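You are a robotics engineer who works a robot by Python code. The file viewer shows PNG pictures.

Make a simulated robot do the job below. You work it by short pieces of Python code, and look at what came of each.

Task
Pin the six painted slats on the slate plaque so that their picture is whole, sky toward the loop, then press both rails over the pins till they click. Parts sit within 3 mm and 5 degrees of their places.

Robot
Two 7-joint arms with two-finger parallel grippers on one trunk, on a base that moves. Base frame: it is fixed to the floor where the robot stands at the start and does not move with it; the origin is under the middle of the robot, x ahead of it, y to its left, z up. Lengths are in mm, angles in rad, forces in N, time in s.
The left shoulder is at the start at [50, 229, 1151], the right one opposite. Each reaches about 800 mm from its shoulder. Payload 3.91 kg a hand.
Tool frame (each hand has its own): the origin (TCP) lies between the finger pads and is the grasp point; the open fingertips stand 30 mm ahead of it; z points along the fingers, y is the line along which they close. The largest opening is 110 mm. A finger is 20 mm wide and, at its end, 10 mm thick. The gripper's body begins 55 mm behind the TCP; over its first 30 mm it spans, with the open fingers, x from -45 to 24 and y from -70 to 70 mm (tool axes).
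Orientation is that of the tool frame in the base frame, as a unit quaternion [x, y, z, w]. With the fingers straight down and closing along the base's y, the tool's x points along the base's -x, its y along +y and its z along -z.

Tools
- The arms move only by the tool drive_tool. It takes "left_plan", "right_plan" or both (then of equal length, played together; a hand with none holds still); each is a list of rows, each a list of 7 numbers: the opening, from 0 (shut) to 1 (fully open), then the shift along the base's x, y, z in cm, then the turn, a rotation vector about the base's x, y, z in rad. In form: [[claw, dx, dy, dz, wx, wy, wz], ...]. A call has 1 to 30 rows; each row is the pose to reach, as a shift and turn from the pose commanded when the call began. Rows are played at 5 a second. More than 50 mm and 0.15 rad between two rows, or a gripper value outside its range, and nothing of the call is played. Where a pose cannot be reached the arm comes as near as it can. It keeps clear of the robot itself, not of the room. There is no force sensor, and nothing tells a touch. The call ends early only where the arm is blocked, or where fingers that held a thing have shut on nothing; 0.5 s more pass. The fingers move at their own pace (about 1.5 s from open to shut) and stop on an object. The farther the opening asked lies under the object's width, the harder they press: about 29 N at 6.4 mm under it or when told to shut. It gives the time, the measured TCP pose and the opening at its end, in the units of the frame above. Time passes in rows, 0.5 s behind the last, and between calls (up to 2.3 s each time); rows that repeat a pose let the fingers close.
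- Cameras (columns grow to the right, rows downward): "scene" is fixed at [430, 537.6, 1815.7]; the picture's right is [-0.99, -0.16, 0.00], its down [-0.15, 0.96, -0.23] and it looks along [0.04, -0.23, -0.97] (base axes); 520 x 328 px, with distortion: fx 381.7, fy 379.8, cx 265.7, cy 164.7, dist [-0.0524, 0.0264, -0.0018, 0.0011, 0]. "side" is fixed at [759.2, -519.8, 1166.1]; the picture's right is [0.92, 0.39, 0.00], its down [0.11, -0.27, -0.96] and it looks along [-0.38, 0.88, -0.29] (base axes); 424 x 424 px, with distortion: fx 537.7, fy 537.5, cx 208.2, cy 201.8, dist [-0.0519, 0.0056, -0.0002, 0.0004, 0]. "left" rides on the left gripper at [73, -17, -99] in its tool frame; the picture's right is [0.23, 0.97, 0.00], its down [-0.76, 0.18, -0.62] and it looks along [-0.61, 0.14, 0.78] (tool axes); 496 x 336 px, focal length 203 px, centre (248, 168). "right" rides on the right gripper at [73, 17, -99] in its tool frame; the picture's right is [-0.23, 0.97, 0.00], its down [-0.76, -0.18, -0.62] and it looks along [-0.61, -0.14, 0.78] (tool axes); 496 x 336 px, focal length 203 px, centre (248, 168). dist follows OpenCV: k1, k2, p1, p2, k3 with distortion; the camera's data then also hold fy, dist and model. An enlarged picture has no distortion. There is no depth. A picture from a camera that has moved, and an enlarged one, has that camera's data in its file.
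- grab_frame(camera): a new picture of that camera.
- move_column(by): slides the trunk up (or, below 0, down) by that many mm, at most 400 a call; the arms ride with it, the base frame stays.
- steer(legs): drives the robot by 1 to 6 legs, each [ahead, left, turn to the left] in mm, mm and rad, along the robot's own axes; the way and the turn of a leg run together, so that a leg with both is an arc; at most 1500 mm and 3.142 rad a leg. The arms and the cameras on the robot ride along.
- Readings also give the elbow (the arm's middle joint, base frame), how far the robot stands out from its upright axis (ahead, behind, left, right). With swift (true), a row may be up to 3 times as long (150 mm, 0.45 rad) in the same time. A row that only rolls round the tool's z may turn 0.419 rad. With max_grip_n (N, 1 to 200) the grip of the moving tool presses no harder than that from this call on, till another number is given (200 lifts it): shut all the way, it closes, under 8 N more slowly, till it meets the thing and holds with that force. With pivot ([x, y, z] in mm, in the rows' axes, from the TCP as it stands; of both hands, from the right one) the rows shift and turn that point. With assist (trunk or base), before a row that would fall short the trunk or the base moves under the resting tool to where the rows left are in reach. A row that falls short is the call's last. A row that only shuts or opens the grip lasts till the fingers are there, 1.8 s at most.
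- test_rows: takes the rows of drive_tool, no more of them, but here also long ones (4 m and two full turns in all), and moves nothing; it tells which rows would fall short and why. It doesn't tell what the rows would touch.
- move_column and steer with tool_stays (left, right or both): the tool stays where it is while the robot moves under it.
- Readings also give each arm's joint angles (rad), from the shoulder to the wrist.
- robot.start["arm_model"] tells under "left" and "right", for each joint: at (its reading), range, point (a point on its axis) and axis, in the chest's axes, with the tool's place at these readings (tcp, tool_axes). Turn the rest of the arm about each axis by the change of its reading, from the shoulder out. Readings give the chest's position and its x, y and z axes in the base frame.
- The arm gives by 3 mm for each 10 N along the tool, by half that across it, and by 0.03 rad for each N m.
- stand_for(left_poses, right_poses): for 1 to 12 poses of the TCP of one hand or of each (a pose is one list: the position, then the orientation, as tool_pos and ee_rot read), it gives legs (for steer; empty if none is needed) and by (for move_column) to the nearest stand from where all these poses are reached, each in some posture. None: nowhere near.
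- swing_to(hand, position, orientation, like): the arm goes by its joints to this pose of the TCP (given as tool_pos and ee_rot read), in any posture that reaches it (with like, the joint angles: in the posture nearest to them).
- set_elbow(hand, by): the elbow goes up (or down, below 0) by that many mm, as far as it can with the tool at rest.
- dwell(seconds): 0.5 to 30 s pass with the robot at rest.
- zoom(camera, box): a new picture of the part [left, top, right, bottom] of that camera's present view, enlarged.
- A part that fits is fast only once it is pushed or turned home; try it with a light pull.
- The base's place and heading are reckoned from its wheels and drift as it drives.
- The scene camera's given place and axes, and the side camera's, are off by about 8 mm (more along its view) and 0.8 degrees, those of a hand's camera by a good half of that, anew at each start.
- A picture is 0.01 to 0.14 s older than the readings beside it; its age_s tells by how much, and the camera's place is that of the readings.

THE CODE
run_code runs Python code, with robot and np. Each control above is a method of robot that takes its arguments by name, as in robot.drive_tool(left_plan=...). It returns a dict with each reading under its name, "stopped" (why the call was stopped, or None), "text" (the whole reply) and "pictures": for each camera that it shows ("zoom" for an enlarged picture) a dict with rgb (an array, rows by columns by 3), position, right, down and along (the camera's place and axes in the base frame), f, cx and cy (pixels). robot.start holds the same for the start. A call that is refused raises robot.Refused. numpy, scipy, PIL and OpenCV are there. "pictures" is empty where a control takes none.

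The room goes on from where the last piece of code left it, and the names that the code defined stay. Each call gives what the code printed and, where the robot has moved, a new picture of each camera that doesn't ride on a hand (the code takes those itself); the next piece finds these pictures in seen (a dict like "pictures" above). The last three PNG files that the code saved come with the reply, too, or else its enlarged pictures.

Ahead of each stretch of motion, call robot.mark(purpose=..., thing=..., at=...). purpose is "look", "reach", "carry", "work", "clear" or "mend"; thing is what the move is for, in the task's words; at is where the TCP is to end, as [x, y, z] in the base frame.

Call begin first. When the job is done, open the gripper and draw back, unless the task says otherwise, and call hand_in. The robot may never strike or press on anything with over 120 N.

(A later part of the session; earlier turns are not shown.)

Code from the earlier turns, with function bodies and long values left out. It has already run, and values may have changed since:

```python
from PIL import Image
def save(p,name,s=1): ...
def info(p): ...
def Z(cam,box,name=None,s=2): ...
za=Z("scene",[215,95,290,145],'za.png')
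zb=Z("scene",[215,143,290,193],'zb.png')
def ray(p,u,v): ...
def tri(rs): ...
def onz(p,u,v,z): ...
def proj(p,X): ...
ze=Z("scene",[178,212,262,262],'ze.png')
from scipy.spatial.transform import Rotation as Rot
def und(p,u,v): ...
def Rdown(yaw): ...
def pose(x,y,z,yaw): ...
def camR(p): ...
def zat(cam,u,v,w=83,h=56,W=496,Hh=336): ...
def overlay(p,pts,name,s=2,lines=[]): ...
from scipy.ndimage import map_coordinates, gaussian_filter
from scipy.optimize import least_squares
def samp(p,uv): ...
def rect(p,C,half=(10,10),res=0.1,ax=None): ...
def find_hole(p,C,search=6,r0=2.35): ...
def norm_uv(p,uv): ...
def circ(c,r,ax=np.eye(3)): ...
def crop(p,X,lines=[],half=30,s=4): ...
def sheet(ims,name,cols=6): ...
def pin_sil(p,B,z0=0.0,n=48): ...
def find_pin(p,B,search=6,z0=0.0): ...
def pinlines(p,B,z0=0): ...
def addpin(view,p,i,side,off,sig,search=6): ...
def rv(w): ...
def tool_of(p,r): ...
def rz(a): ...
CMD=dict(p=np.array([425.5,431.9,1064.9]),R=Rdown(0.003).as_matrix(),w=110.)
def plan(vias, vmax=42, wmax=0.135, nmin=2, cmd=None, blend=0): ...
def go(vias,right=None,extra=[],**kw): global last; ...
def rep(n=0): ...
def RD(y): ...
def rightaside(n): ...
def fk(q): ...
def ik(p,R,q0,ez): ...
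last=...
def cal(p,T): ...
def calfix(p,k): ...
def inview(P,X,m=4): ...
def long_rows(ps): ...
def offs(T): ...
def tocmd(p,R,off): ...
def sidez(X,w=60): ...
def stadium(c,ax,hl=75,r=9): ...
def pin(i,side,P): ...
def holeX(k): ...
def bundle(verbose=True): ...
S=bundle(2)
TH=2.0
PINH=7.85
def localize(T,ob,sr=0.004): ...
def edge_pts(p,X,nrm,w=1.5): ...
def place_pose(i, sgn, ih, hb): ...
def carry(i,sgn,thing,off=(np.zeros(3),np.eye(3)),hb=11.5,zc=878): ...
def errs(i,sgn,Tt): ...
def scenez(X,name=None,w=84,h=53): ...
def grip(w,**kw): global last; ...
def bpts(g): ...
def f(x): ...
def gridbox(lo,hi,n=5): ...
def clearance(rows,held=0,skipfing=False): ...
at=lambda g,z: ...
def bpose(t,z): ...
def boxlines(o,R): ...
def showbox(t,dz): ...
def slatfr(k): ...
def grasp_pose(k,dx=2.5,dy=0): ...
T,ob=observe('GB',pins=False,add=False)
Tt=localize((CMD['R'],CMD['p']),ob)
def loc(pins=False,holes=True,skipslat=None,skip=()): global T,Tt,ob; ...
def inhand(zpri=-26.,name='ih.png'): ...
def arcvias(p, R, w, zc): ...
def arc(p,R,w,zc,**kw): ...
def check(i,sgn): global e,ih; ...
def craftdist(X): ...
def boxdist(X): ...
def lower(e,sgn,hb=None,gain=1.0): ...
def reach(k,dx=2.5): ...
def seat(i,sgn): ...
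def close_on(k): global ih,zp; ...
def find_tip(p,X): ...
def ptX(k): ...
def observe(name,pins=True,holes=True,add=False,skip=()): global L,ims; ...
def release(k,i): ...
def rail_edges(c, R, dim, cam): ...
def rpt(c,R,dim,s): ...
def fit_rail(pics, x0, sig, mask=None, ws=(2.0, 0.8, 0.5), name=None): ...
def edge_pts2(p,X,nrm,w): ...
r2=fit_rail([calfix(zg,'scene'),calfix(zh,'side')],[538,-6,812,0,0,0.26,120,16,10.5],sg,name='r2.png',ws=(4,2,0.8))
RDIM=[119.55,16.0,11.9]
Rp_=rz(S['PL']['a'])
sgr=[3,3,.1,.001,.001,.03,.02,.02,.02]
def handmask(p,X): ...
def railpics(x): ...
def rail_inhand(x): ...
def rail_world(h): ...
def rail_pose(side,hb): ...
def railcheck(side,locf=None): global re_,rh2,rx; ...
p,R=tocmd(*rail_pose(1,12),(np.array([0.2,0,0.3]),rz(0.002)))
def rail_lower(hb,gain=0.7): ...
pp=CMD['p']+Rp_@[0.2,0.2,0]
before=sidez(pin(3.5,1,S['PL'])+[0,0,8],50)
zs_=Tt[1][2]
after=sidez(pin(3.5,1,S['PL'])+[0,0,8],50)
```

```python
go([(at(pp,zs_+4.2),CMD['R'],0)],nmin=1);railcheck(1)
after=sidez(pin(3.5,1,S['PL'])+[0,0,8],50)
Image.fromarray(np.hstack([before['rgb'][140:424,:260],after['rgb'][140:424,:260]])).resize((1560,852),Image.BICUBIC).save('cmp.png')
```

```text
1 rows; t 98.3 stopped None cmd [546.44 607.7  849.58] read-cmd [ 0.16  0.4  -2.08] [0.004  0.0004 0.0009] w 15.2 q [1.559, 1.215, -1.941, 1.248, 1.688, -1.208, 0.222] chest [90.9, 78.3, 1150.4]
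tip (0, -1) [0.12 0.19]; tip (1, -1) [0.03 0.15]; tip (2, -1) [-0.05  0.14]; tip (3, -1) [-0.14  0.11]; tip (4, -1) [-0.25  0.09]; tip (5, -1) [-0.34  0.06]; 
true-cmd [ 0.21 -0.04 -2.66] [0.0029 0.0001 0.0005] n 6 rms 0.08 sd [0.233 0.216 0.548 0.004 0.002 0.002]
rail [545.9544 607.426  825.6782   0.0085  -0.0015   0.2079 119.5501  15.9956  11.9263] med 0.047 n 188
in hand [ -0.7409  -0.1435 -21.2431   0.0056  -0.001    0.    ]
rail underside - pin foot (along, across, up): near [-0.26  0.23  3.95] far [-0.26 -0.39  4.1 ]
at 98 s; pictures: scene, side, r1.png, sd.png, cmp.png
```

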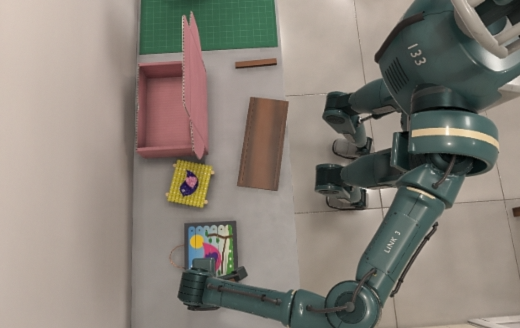

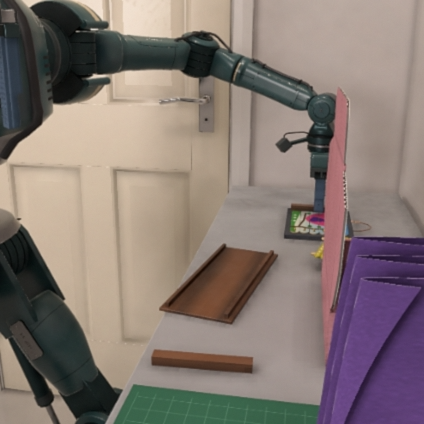

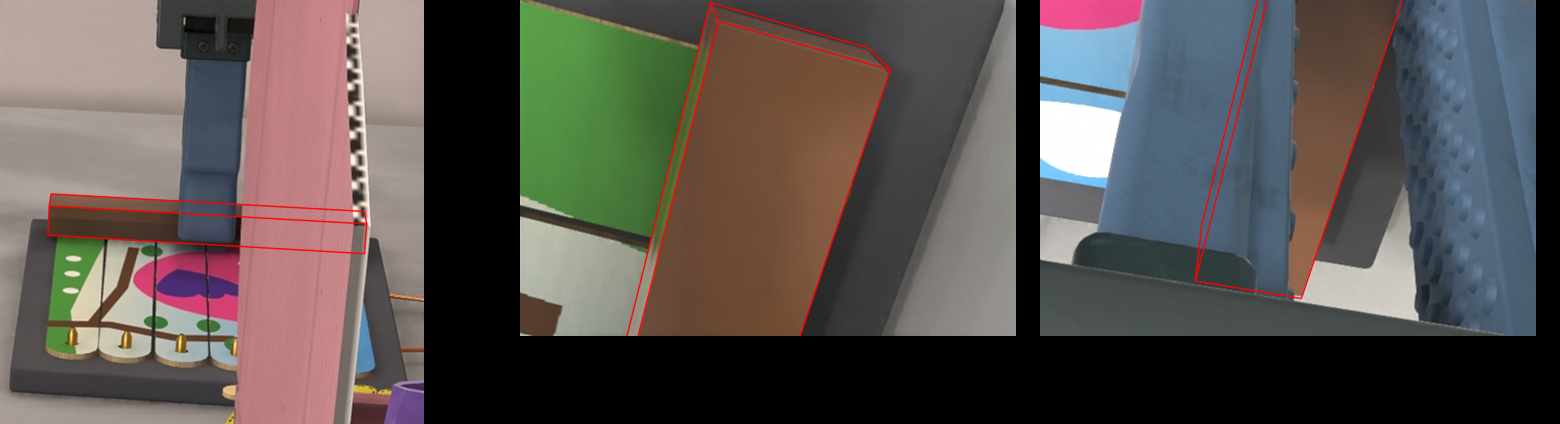

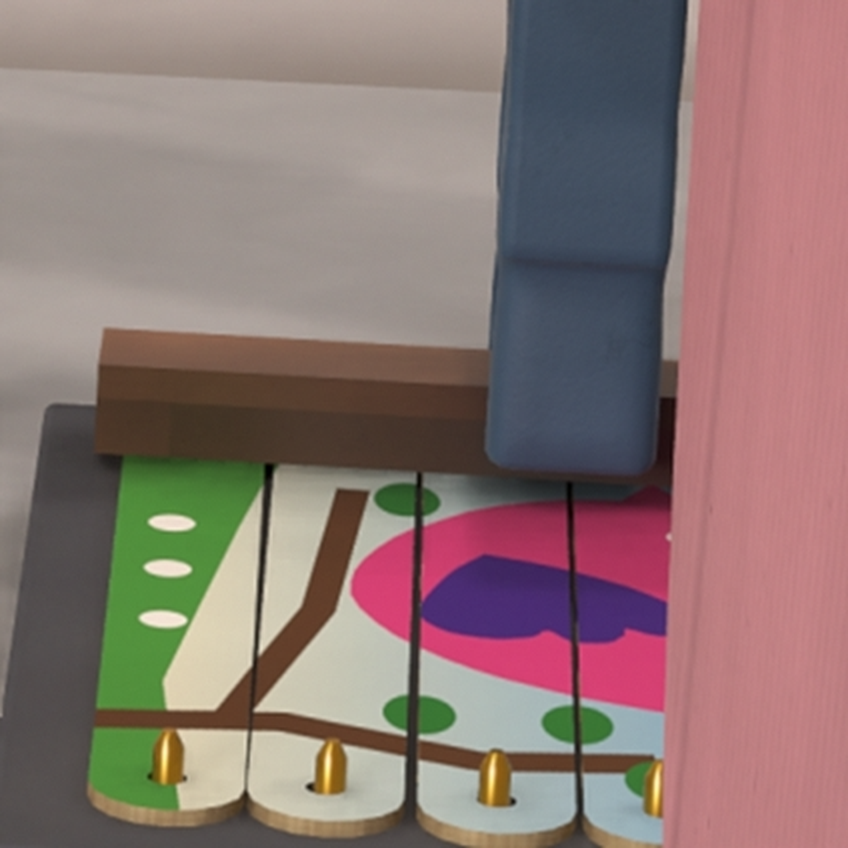

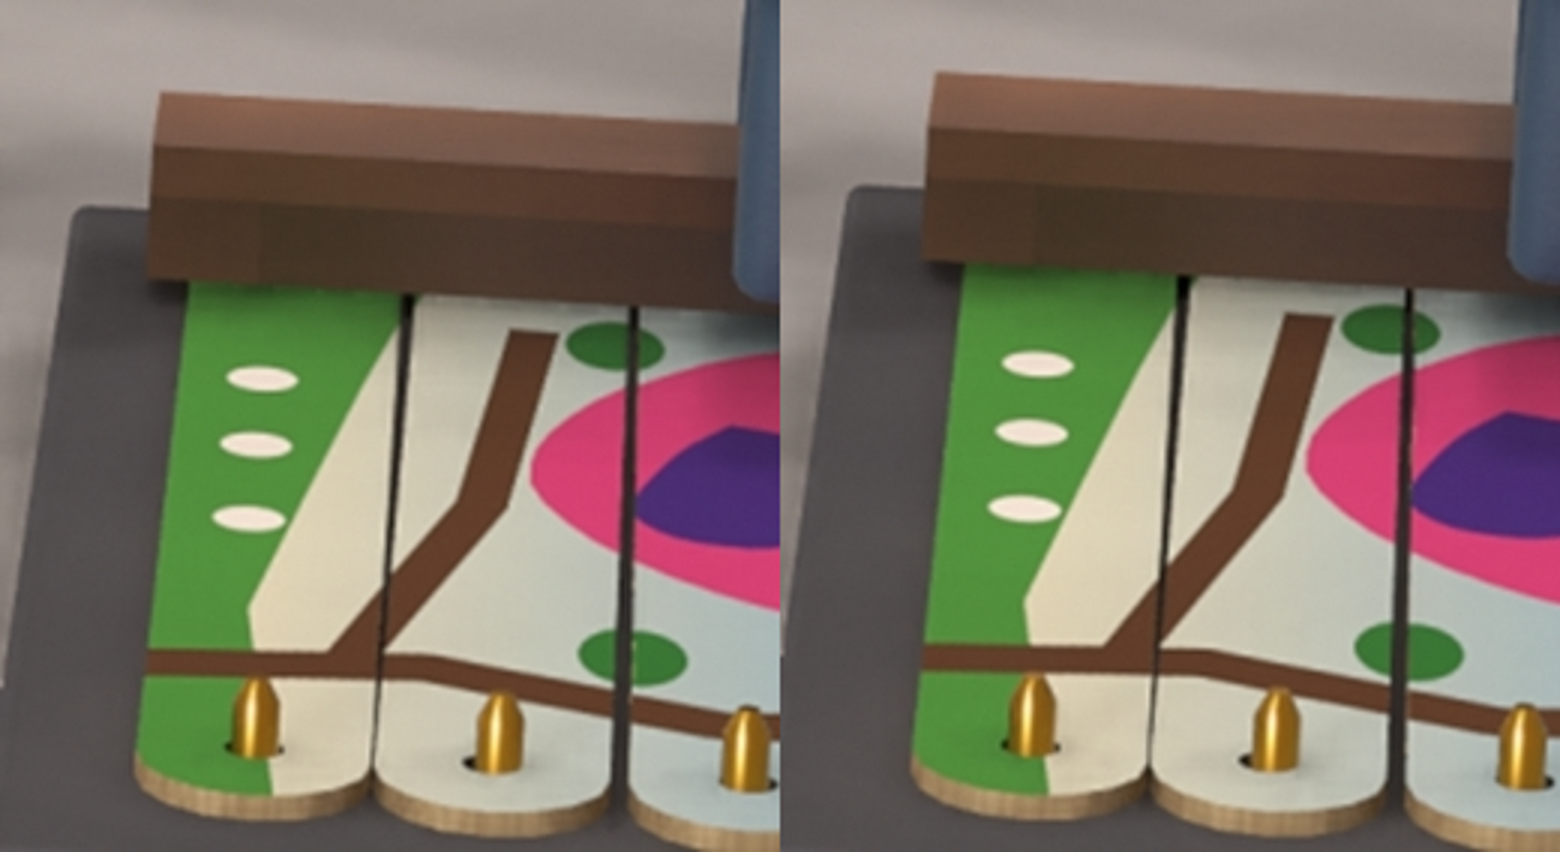

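```python
robot.mark(purpose="clear",thing="first rail",at=at(pp,zs_).tolist())
go([(at(pp,zs_+0.2),CMD['R'],0)],nmin=2,extra=[32])
pr=scenez([478,220,805],'rk.png',170,107)
K0=np.array([onz(calfix(p,'scene'),u/2,v/2,804.4) for p,u,v in((za,738,54),(za,233,81),(zb,280,627),(zb,814,597))]);print(K0,K0.mean(0))
```

```text
3 rows; t 99.2 stopped None cmd [546.44 607.7  845.58] read-cmd [ 1.26  0.8  -0.58] [ 0.0018  0.0022 -0.0011] w 32.1 q [1.55, 1.21, -1.939, 1.237, 1.695, -1.203, 0.211] chest [90.5, 78.0, 1150.5]
[[480.6887  96.761  804.4   ]
 [587.521  120.4642 804.4   ]
 [531.2598 371.8295 804.4   ]
 [424.972  348.3817 804.4   ]] [506.1104 234.3591 804.4   ]
at 99 s; pictures: scene, side, rk.png
```

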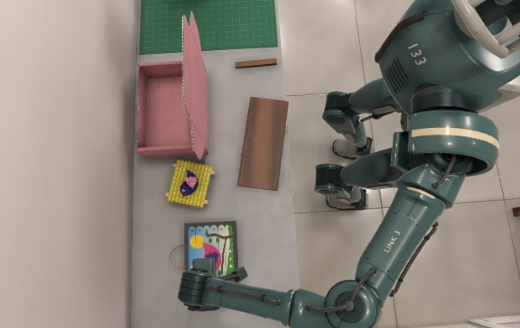

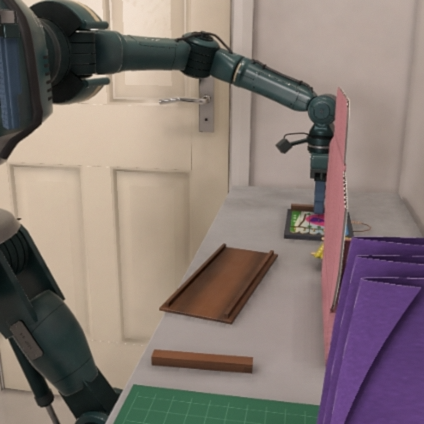

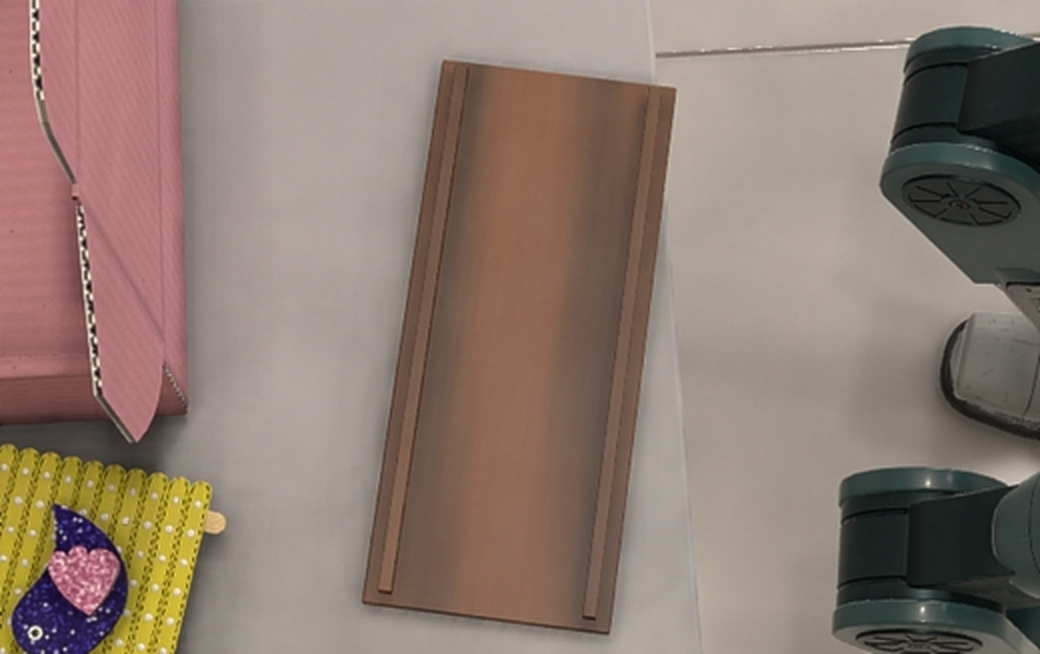

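```python
K1=np.array([onz(pr,u/2,v/2,804.4) for u,v in((676,87),(443,60),(362,601),(610,632))])
def rackpose(K): d=(K[2]+K[3]-K[0]-K[1]);return K.mean(0),np.arctan2(-d[0],d[1])
(c0,a0),(c1,a1)=rackpose(K0),rackpose(K1);print(c0,a0,c1,a1)
def pushpose(t,x,z): a=a1+(a0-a1)*t;return (at(c1+(c0-c1)*t+rz(a)@[x,0,0],z),RD(a),90)
p0=CMD['p'].copy();st_=pushpose(0,-66,837.7)
vs=[(p0+[0,0,18],CMD['R'],34),(at(p0*0.85+st_[0]*0.15,885),RD(0.18),45),(at(p0*0.15+st_[0]*0.85,878),RD(0.06),85),pushpose(0,-66,852),st_]
rows=plan(vs);c=clearance(rows).min(1);print(c.round(),robot.test_rows(left_plan=rows)['text']);assert c.min()>45
robot.mark(purpose="mend",thing="slat rack",at=pushpose(1,-57.6,837.7)[0].tolist())
go(vs);save(sidez(CMD['p']-[0,0,25],130),'sd.png',2)
L=robot.grab_frame(camera="left")['pictures']['left'];save(L,'L.png',2);scenez(S['PL']['c'],'sc.png',120,76);
```

```text
[506.1104 234.3591 804.4   ] 0.21905394801792102 [476.0572 224.7657 804.4   ] 0.032401808129570844
[170. 165. 134. 114.  88.  72.  71.  82.  95. 109. 129. 145. 154.] every row is in reach
13 rows; t 102.4 stopped None cmd [410.09 222.63 837.7 ] read-cmd [ 1.91 -1.33  0.4 ] [ 0.002  -0.002  -0.0004] w 90.4 q [1.529, 0.74, -1.988, 2.213, 1.265, -1.239, 1.562] chest [90.5, 78.0, 1149.9]
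at 102 s; pictures: scene, side, sd.png, L.png, sc.png
```

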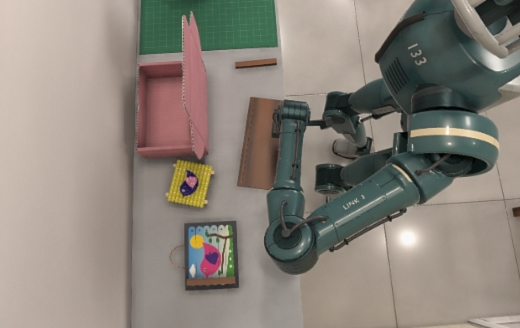

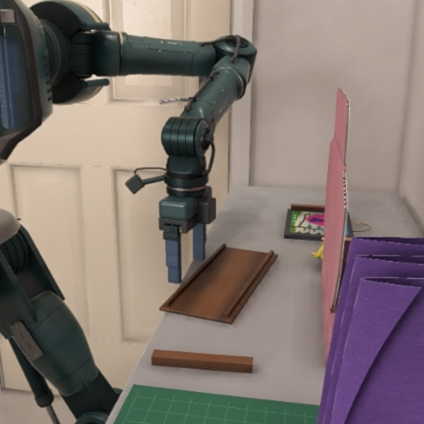

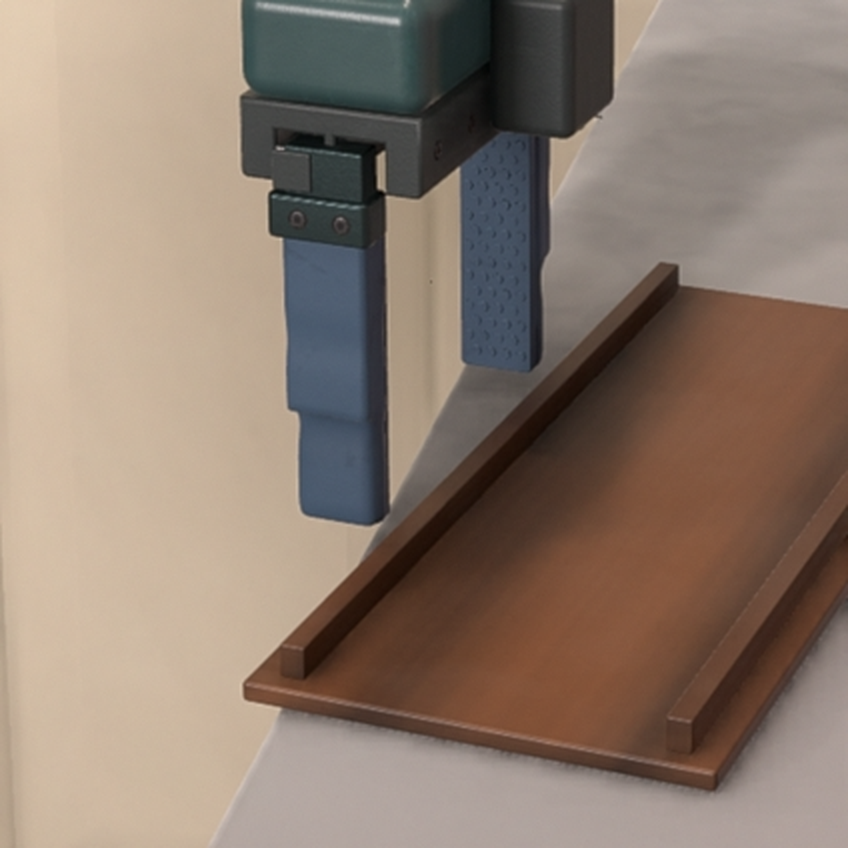

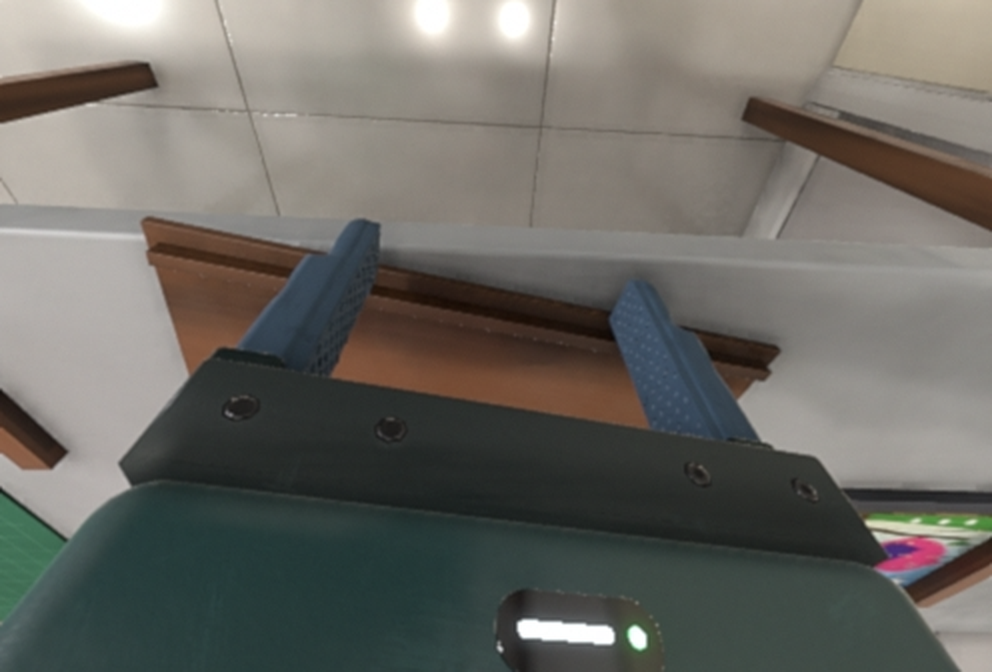

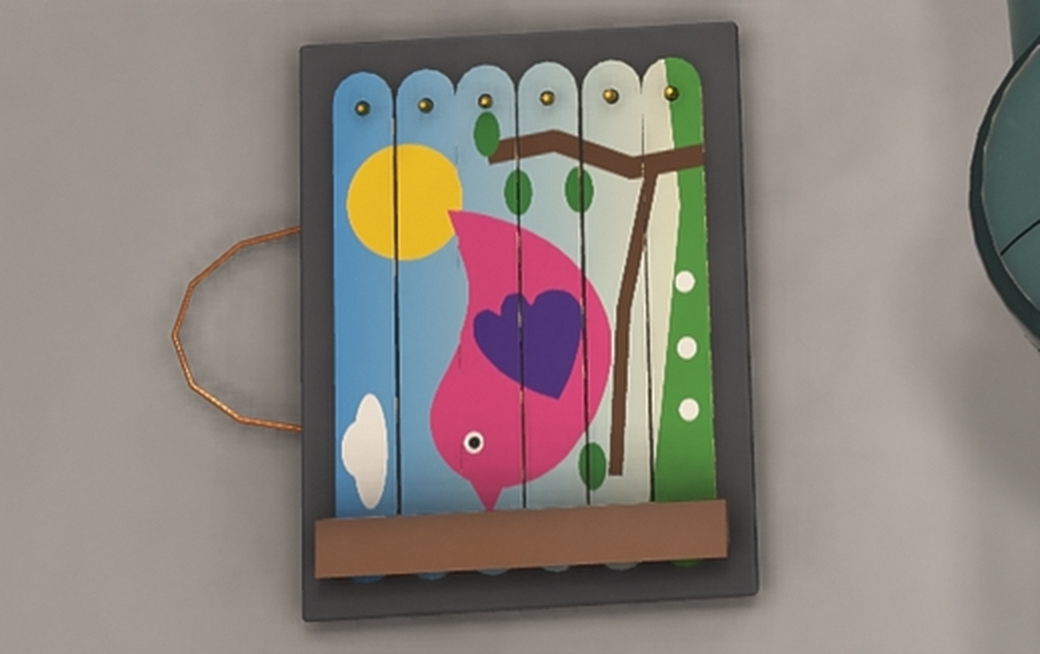

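```python
go([pushpose(0,-58.5,837.7),pushpose(0.5,-58.2,837.7),pushpose(1,-58,837.7)],vmax=9,wmax=0.05)
r2=fit_rail([scenez(r2[:3]),sidez(r2[:3],115)],r2,sgr,ws=(2,0.8))
pg=np.r_[r2[:2],811.9+21.7];Rg=RD(r2[5]);p0=CMD['p'].copy()
vs=[(p0+[-5,-1,16],CMD['R'],88),(at(p0*0.87+pg*0.13,876),CMD['R'],76),(at(p0*0.15+pg*0.85,876),Rg,44),(at(pg,854),Rg,40)]
rows=plan(vs);c=clearance(rows).min(1);t_=robot.test_rows(left_plan=rows)['text'];print(c.round(),t_);assert c.min()>45 and 'every row' in t_
robot.mark(purpose="reach",thing="second rail",at=pg.tolist());go(vs)
L=robot.grab_frame(camera="left")['pictures']['left'];save(L,'L.png',2);T=tool_of(L,last);Tt=(CMD['R'],(T[1]+CMD['p'])/2)
pr=scenez([490,220,805],None,190,120);overlay(pr,[],'rk.png',2,[K0[[0,1,2,3,0]]])
r2=fit_rail([scenez(r2[:3]),sidez(r2[:3],115)],r2,sgr,handmask,ws=(2,0.8),name='r2.png')
```

```text
7 rows; t 104.2 stopped None cmd [449.5  221.76 837.7 ] read-cmd [0.3  1.44 0.1 ] [0.0016 0.0042 0.0014] w 90.4 q [1.517, 0.724, -1.941, 2.075, 1.332, -1.241, 1.616] chest [90.4, 78.0, 1149.9]
rail [536.1327  -6.3957 812.0599  -0.0021   0.0001   0.2621 119.5723  16.0217  11.8924] med 0.031 n 440
[122. 120. 111. 106. 101.  96.  91.  88.  86.] every row is in reach
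9 rows; t 106.4 stopped None cmd [536.13  -6.4  854.  ] read-cmd [ 0.37  0.8  -0.4 ] [-0.0022  0.0017 -0.0035] w 40.8 q [1.484, -0.044, -1.791, 1.276, 1.553, -1.339, 1.587] chest [89.6, 77.2, 1144.5]
rail [536.1133  -6.4083 812.0672  -0.0026   0.0002   0.2622 119.5581  16.0274  11.8974] med 0.05 n 308
at 106 s; pictures: scene, side, L.png, rk.png, r2.png
```

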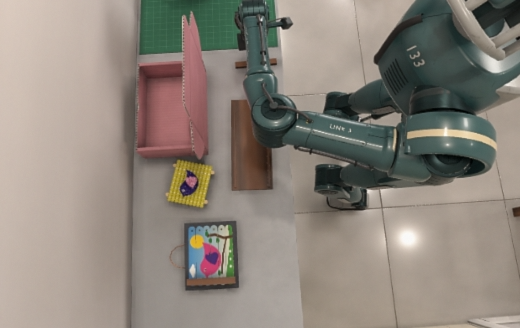

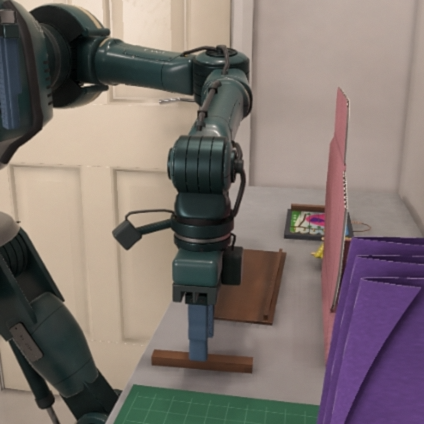

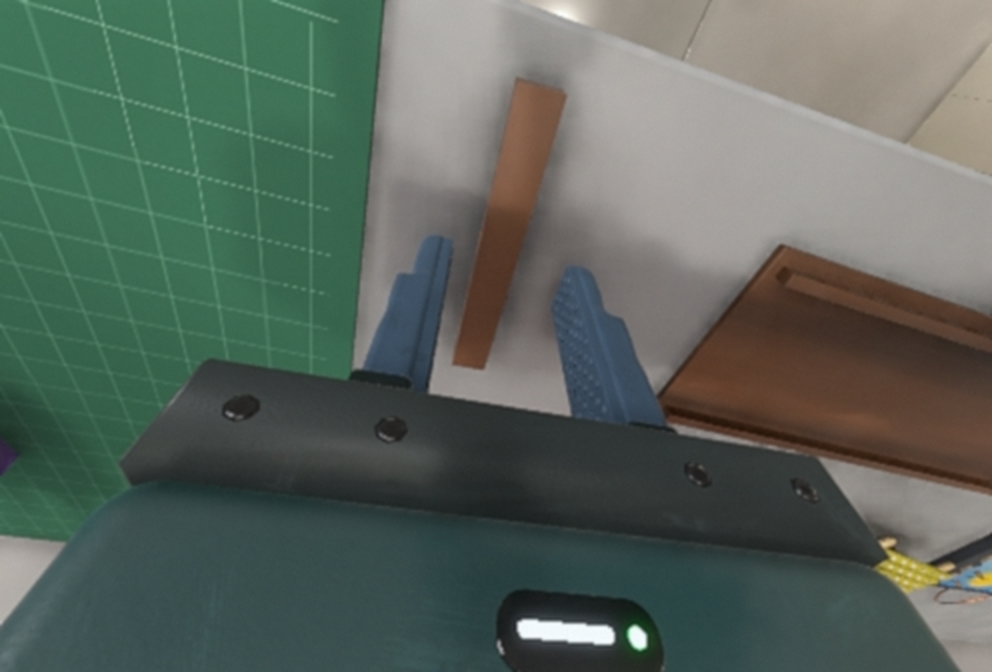

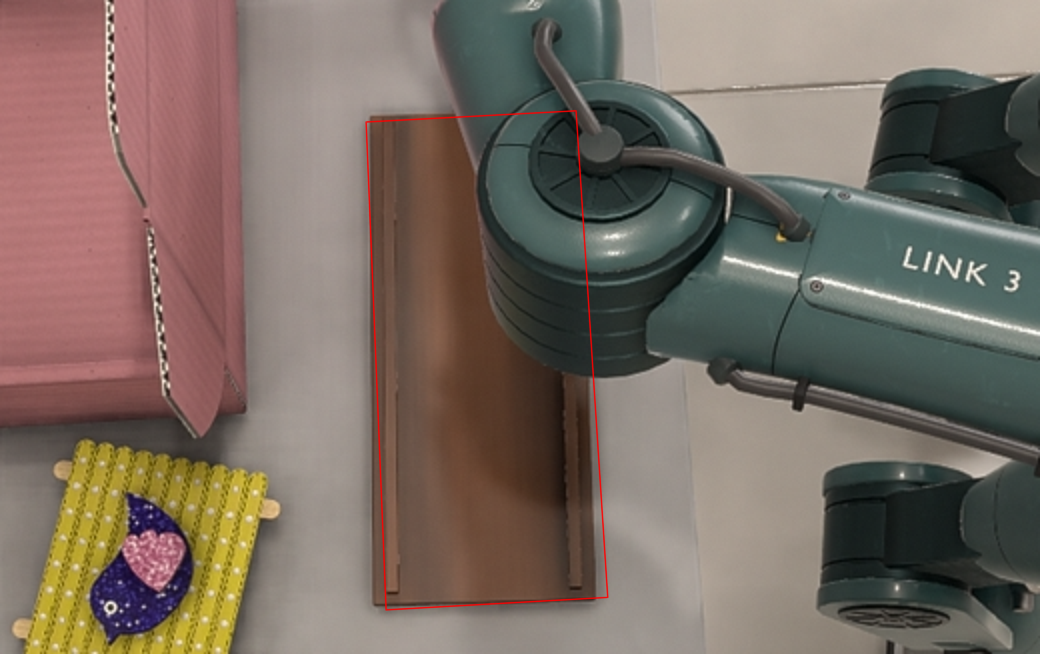

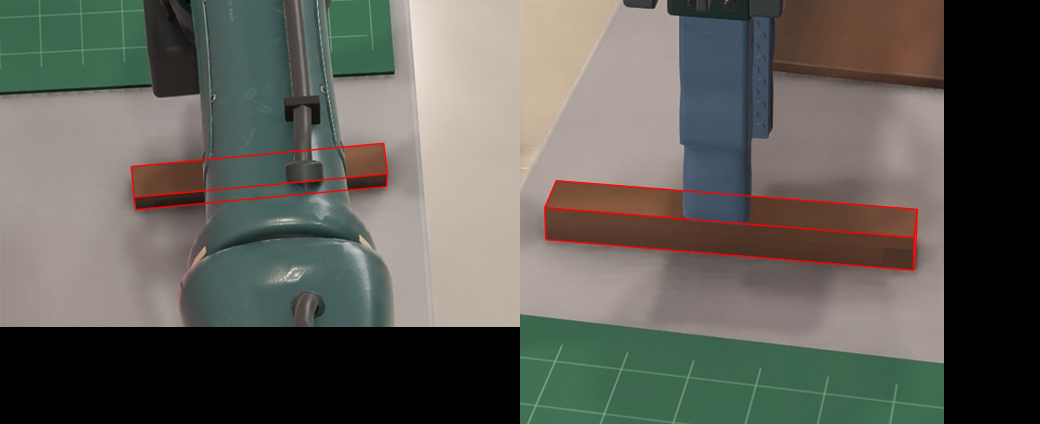

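```python
dd=[]
for i in range(6):
    X=pin(i,-1,S['PL']);p=scenez(pin(2.5,-1,S['PL'])) if i==0 else p
    c,rr,st,et=find_tip(p,X+[-0.4,0,PINH]);c0_,*_=find_tip(calfix(ze,'scene'),X+[0,0,PINH]);dd.append(c-c0_)
print(np.array(dd).T.round(2));sh=np.median(dd,0)
S['PL']=dict(S['PL'],c=S['PL']['c']+sh)
def find_disc(p,X,r0,w=1.2):
    c=np.array(X,float);th=np.linspace(0,2*np.pi,48,endpoint=False);D=np.stack([np.cos(th),np.sin(th),0*th],-1)
    for w_ in(w,w*0.7,0.5):
        rs=np.linspace(r0-w_,r0+w_,61);g=np.linalg.norm(np.gradient(gaussian_filter(samp(p,proj(p,c+D[:,None]*rs[None,:,None])),(0,3,0),mode='nearest'),axis=1),axis=-1)
        pts=(c+D*rs[g.argmax(1)][:,None])[:,:2];s=least_squares(lambda q:np.hypot(*(pts-q[:2]).T)-q[2],[c[0],c[1],r0],loss='soft_l1',f_scale=0.05);c[:2]=s.x[:2]
    return c,s.x[2],np.median(abs(s.fun))
p0_=scenez(S['PL']['c']-sh,None,120,76);LM={}
for k,(u,v,r_) in dict(d1=(685,282,2.9),d2=(687,348,2.9),d3=(689,410,2.9),eye=(474,443,1.8)).items():
    X=onz(p0_,u/2,v/2,S['PL']['c'][2]+TH);c,rr,e_=find_disc(scenez(X),X,r_,0.8);LM[k]=(c,rr);print(k,c,rr,e_)
R1W=fit_rail([scenez(pin(2.5,1,S['PL'])),sidez(pin(2.5,1,S['PL']),75)],np.r_[pin(2.5,1,S['PL'])+[0,0,14.1],0,0,0.2095,RDIM],[1,1,.3,.001,.001,.02,.02,.02,.02],lambda p,X:(X[:,0]<545)|(p['position'][2]>1500),ws=(1.2,0.7))
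def rail_hand_only(x): return fit_rail(railpics(x)[2:],x,[3,3,3,.004,.004,.02,.02,.02,.02],handmask,ws=(3,1.5,0.7),name='r2.png')
x=rail_hand_only(r2);print('true-cmd',Tt[1]-(x[:3]-r2[:3])-CMD['p'])
tc=Tt[1]-(x[:3]-r2[:3])-CMD['p'];assert np.linalg.norm(tc)<5
go([(pg-tc*0.8,Rg,34)],vmax=10)
L=robot.grab_frame(camera="left")['pictures']['left'];save(L,'L.png',2);Tt=(CMD['R'],CMD['p']+tc)
rh=rail_inhand(rail_hand_only(r2));print('rail in hand frame',rh);save(sidez(r2[:3],115),'sd.png',2)
```

```text
[[-0.29 -0.4  -0.25 -0.24 -0.36 -0.41]
 [ 0.07 -0.07 -0.02 -0.17  0.02 -0.16]
 [ 0.    0.    0.    0.    0.    0.  ]]
d1 [512.9376 527.803  811.7551] 2.969652690252395 0.061797178987934576
d2 [508.764  546.8543 811.7551] 3.0241923319647324 0.08218679845393195
d3 [504.8634 564.3251 811.7551] 3.0266923608827496 0.07461351379225412
eye [566.1547 583.9305 811.7551] 1.7056302833618977 0.04944268328935353
rail [545.7404 607.6339 825.1249   0.002    0.0003   0.2101 119.5165  15.9771  11.9227] med 0.082 n 335
rail [537.2827  -8.4335 811.2411   0.0731  -0.0071   0.2641 119.5634  15.9746  11.8989] med 0.034 n 184
true-cmd [-1.376   2.4733  0.5509]
4 rows; t 107.5 stopped None cmd [537.23  -8.37 833.16] read-cmd [ 1.57  0.47 -0.76] [-0.0005  0.004  -0.0035] w 33.6 q [1.442, -0.063, -1.806, 1.223, 1.529, -1.314, 1.564] chest [89.6, 77.2, 1144.5]
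rail [533.7748  -5.9904 810.4207   0.1054  -0.0022   0.2644 119.5581  16.0261  11.8984] med 0.016 n 145
rail in hand frame [ -2.0347   0.4533 -23.2895   0.1054  -0.002    0.0023]
at 108 s; pictures: scene, side, L.png, r2.png, sd.png
```

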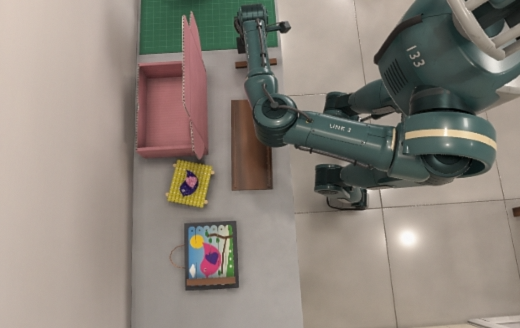

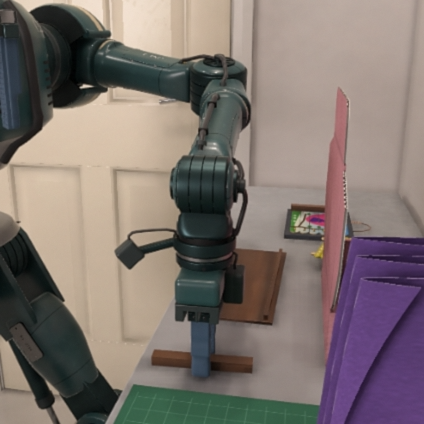

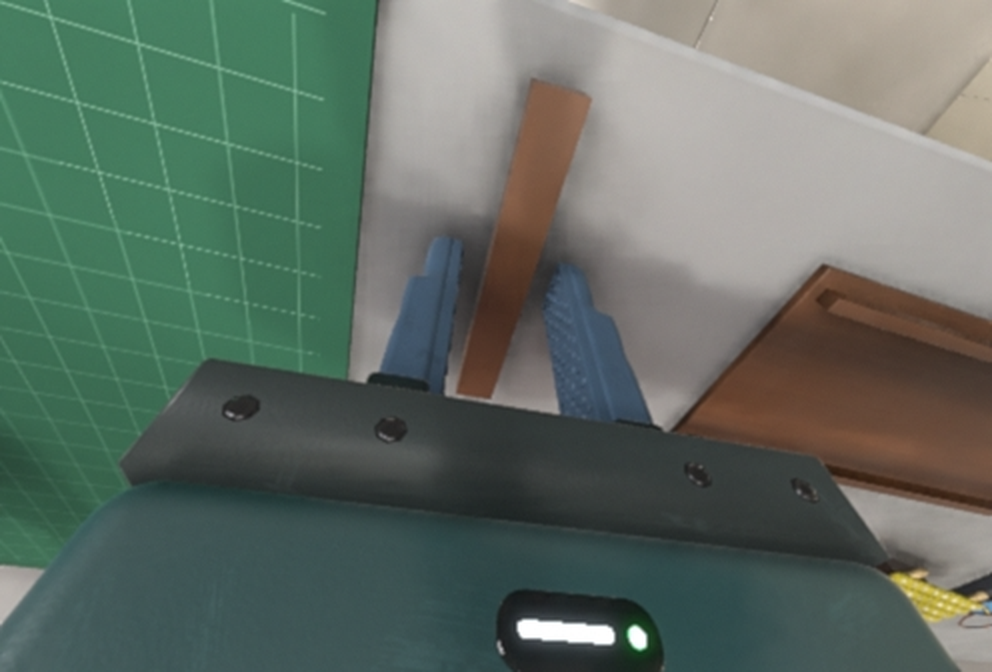

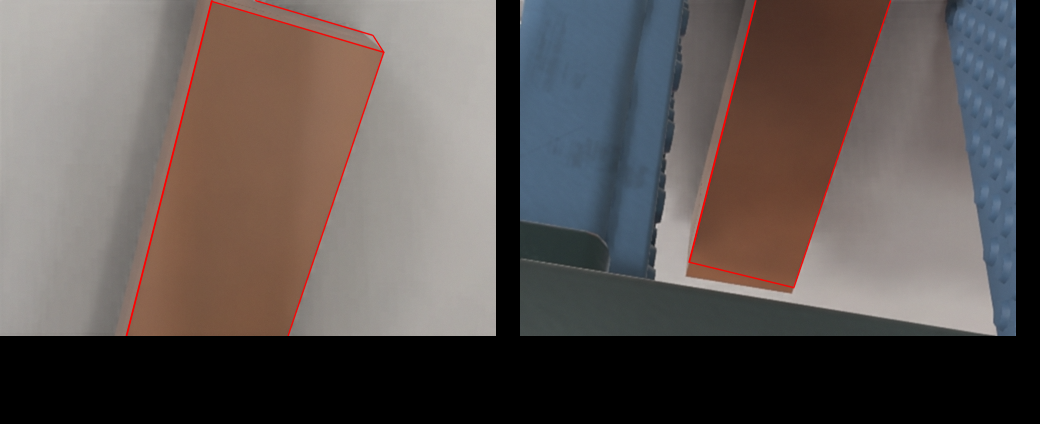

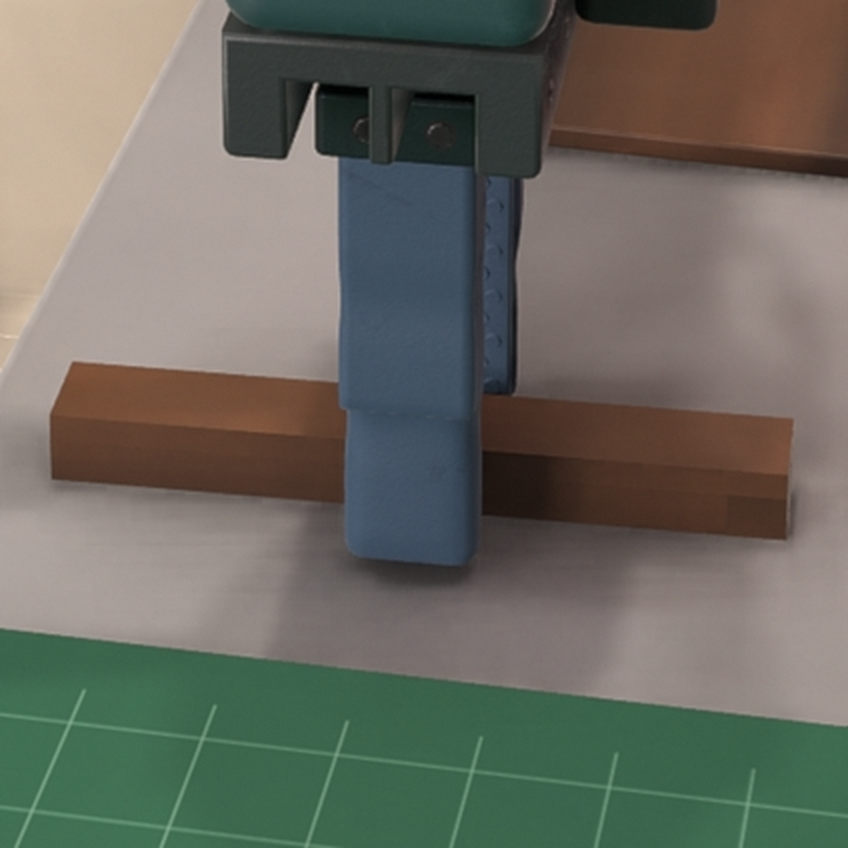

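```python
PLc=S['PL']['c'].copy();after=sidez(pin(3.5,1,dict(S['PL'],c=PLc-sh))+[0,0,8],50)
Image.fromarray(np.hstack([before['rgb'][140:424,:260],after['rgb'][140:424,:260]])).resize((1560,852),Image.BICUBIC).save('cmp.png')
def fit_rail(pics,x0,sig,mask=None,ws=(2.0,0.8,0.5),name=None):
    x0=np.array(x0,float);x=x0.copy();RR=lambda x:rz(x[5])@rv([x[3],x[4],0])
    for w in ws:
        E=[]
        for p in pics:
            for A,B in rail_edges(x[:3],RR(x),x[6:],p['position']):
                XA,XB=rpt(x[:3],RR(x),x[6:],A),rpt(x[:3],RR(x),x[6:],B);ln=np.linalg.norm(XB-XA);t=np.linspace(2/ln,1-2/ln,50 if ln>50 else 14)
                X=XA+(XB-XA)*t[:,None]
                if mask is not None: X=X[mask(p,X)]
                if not len(X): continue
                n=np.cross(XB-XA,XA-p['position']);n/=np.linalg.norm(n)
                pts=edge_pts2(p,X,np.tile(n,(len(X),1)),w)
                if len(pts)>3:
                    D=np.array([np.r_[uv,1] for i,uv in pts])@camR(p).T;D/=np.linalg.norm(D,axis=1,keepdims=True)
                    if w>0.9 and A[2]<0 and np.linalg.norm(XA-p['position'])<300: continue
                    E.append((p['position'],A,B,D*np.linalg.norm(X[[i for i,_ in pts]]-p['position'],axis=1)[:,None]))
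        def f(x):
            R=RR(x);o=[]
            for c,A,B,D in E:
                XA,XB=rpt(x[:3],R,x[6:],A),rpt(x[:3],R,x[6:],B);n=np.cross(XB-XA,XA-c);o.append(D@n/np.linalg.norm(n)/0.1)
            return np.concatenate(o)
        rob=(lambda r:np.sign(r)*np.sqrt(np.log1p(r*r))) if w<0.7 else (lambda r:np.sign(r)*np.sqrt(2*(np.sqrt(1+r*r)-1)))
        x=least_squares(lambda x:np.r_[0.4*rob(f(x)),(x-x0)/sig],x,x_scale='jac').x
    print('rail',x.round(4),'med',round(float(np.median(abs(f(x))))*0.1,3),'n',len(f(x)))
    if name:
        o=[overlay(p,[],None,1,[np.array([rpt(x[:3],RR(x),x[6:],A),rpt(x[:3],RR(x),x[6:],B)]) for A,B in rail_edges(x[:3],RR(x),x[6:],p['position'])]) for p in pics]
        sheet([np.pad(im,((0,424-im.shape[0]),(0,520-im.shape[1]),(0,0))) for im in o],name,min(3,len(o)))
    return x
def fixed_rail(side,name=None):
    return fit_rail([scenez(pin(2.5,side,S['PL'])),sidez(pin(2.5,side,S['PL']),75)],np.r_[pin(2.5,side,S['PL'])+[0,0,14.1],0,0,0.212,RDIM],[1,1,1,.001,.005,.02,.02,.02,.02],lambda p,X:(X[:,0]<570-(X[:,1]-490)*0.19)|(p['position'][2]>1500),ws=(1.5,0.8,0.5),name=name)
R1W=fixed_rail(1,'r1.png')
grip(0)
L=robot.grab_frame(camera="left")['pictures']['left']
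rh=rail_inhand(rail_hand_only(rail_world(np.array([-2,0,-21.5,0,0,0.001]))));print(rh)
```

```text
rail [545.7478 607.6402 825.1125   0.0004   0.0007   0.21   119.5453  15.9952  11.9047] med 0.068 n 337
1 rows; t 108.3 stopped None cmd [537.23  -8.37 833.16] read-cmd [ 1.47  0.47 -0.86] [-0.0025  0.0037 -0.0035] w 15.4 q [1.442, -0.063, -1.806, 1.223, 1.529, -1.314, 1.564] chest [89.6, 77.3, 1144.5]
rail [533.6767  -6.432  812.4907  -0.0006  -0.0011   0.2632 119.55    16.      11.9001] med 0.015 n 98
[ -2.2438   0.0522 -21.2195  -0.0006  -0.0011   0.0011]
at 108 s; pictures: scene, side, cmp.png, r1.png, r2.png
```

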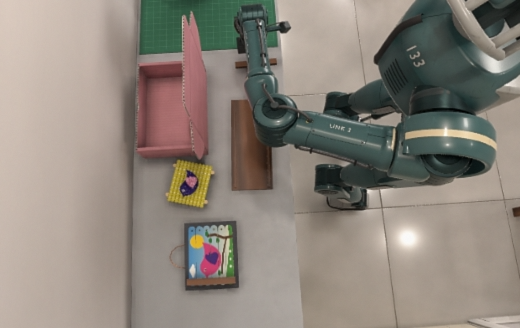

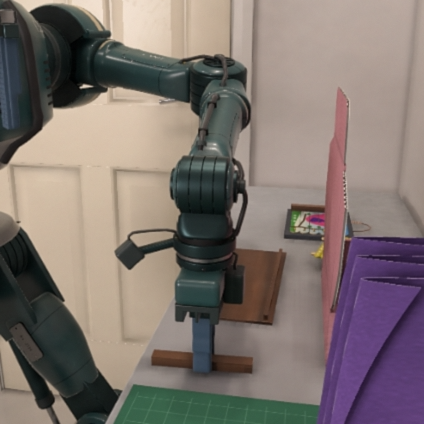

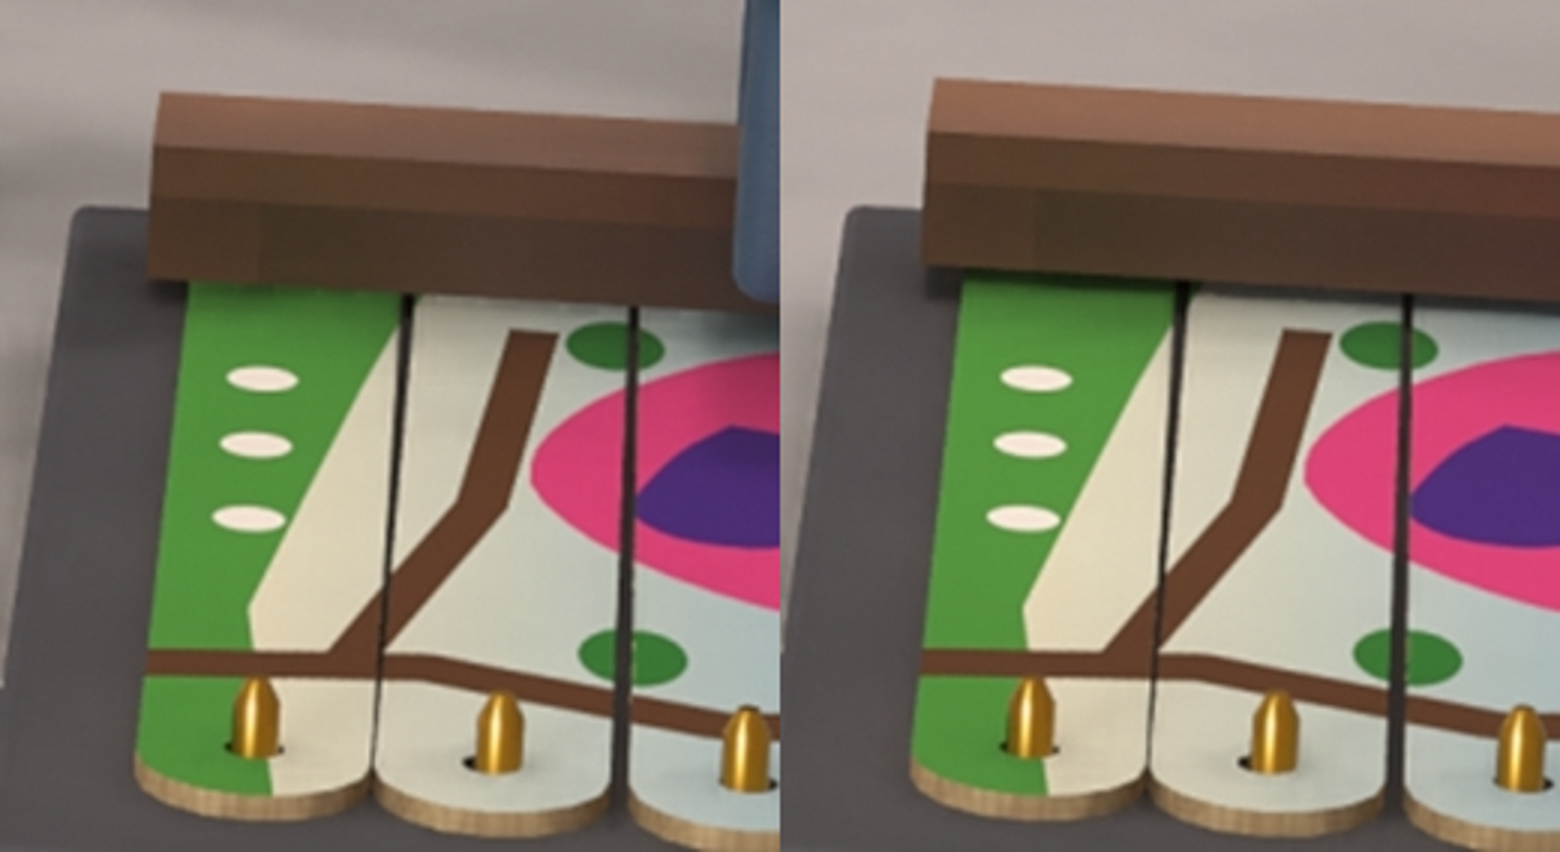

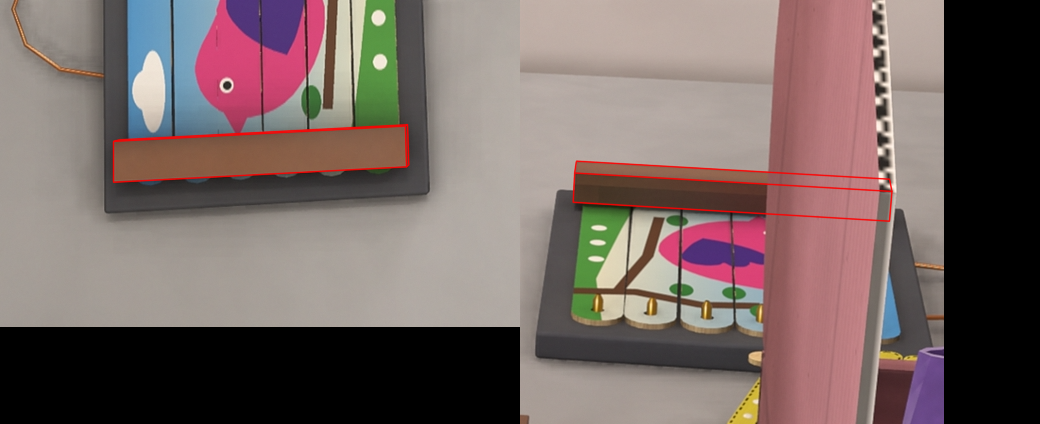

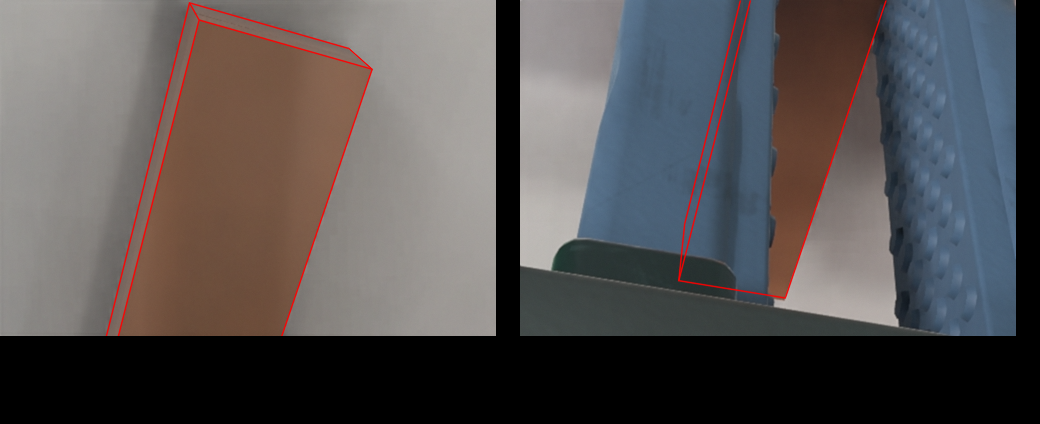

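```python
assert 13<last['left_width']<16.5
_ptX=ptX
def ptX(k): return LM[k[1]][0] if k[0]=='lm' else _ptX(k)
def loclm(pins=False,skip=()):
    global T,Tt,ob
    T,ob=observe('x',pins=pins,holes=False,skip=skip);Tt=(Rot.from_matrix([CMD['R'],T[0]]).mean().as_matrix(),T[1]-[0.3,0.4,0])
    P=cal(L,Tt);ims=[]
    for k,(X,r_) in LM.items():
        if not inview(P,X,8): continue
        p=cal(zat('left',*proj(P,X)),Tt);q=p if k=='eye' else dict(p,rgb=255-p['rgb'])
        c,*_=find_hole(q,X,3,r_);c,rr,e_=find_disc(p,c,r_,0.7)
        print(k,(c-X)[:2].round(2),round(rr,2),round(e_,3),end='; ')
        if e_<0.08 and abs(rr-r_)<0.2: ob.append(('x',('lm',k),norm_uv(p,proj(p,c)),6e-4))
    print();Tt=localize(Tt,ob,0.003)
p,R=tocmd(*rail_pose(-1,12.5),(np.array([0.1,0.1,0.5]),rz(0.003)))
robot.mark(purpose="carry",thing="second rail",at=rail_pose(-1,2)[0].tolist())
p0=CMD['p'].copy()
for xm in (500,485,470):
    vs=[(p0+[0,0,16],CMD['R'],0),(np.array([522,50,882.]),CMD['R'],0),(np.array([xm,300,885.]),R,0),(np.array([xm+25,440,885.]),R,0),(p+[0,0,14],R,0),(p,R,0)]
    rows=plan(vs);c=clearance(rows,held=62);print(xm,c.round().T)
    if c.min()>45: break
t_=robot.test_rows(left_plan=rows)['text'];print(t_)
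```

```text
500 [[ 79.  79.  80.  77.  73.  69.  64.  58.  51.  42.  40.  31.  32.  52.  66.  67.]
 [188. 188. 189. 187. 183. 179. 174. 168. 161. 152. 142. 137. 136. 129. 123. 123.]
 [ 85.  86.  87.  85.  81.  76.  71.  65.  57.  49.  47.  49.  62.  78.  89.  97.]
 [ 95.  96.  97.  95.  91.  86.  81.  75.  72.  64.  62.  64.  76.  92. 102. 107.]]
485 [[ 79.  79.  79.  79.  78.  77.  74.  70.  64.  55.  55.  46.  46.  61.  67.  67.]
 [188. 188. 189. 189. 188. 187. 184. 180. 174. 164. 155. 152. 149. 134. 123. 123.]
 [ 85.  86.  87.  87.  86.  84.  81.  77.  71.  63.  62.  65.  76.  88.  92.  97.]
 [ 95.  96.  97.  97.  96.  94.  91.  87.  85.  78.  76.  80.  91. 102. 105. 107.]]
every row is in reach
at 108 s; pictures: scene, side
```

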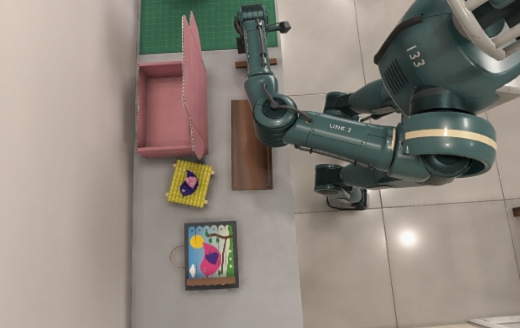

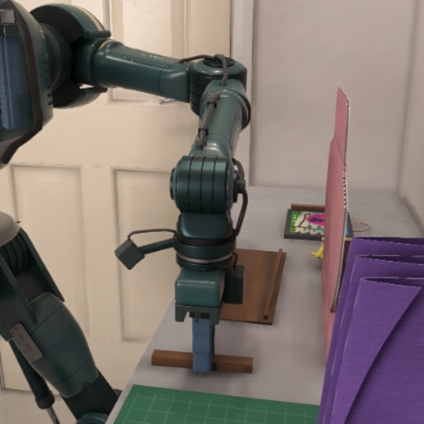

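```python
vs[2][0][0]=478;vs[3][0][0]=503
assert clearance(plan(vs,vmax=36),held=62).min()>45
go(vs,vmax=36);railcheck(-1,loclm)
```

```text
18 rows; t 112.4 stopped None cmd [575.1  483.4  854.87] read-cmd [-0.9   1.7   0.03] [-0.0038 -0.0024  0.0021] w 15.4 q [1.553, 1.084, -1.874, 1.463, 1.6, -1.25, 0.586] chest [91.1, 77.5, 1146.7]

d1 [0.24 0.36] 3.0 0.058; d2 [0.27 0.3 ] 3.05 0.08; d3 [0.35 0.38] 3.04 0.074; eye [0.5  0.23] 1.69 0.022; 
true-cmd [-1.78  1.92 -0.33] [-0.0012 -0.0006  0.0041] n 3 rms 0.14 sd [0.178 0.207 0.429 0.003 0.002 0.002]
rail [571.1267 484.8103 833.5664  -0.0015  -0.004    0.2146 119.55    16.0014  11.9047] med 0.023 n 192
in hand [ -2.2583  -0.0014 -20.9772  -0.0002  -0.0037   0.0002]
rail underside - pin foot (along, across, up): near [-1.41  2.07 11.73] far [-1.41  2.09 12.1 ]
at 112 s; pictures: scene, side, L.png, r1.png, sd.png
```

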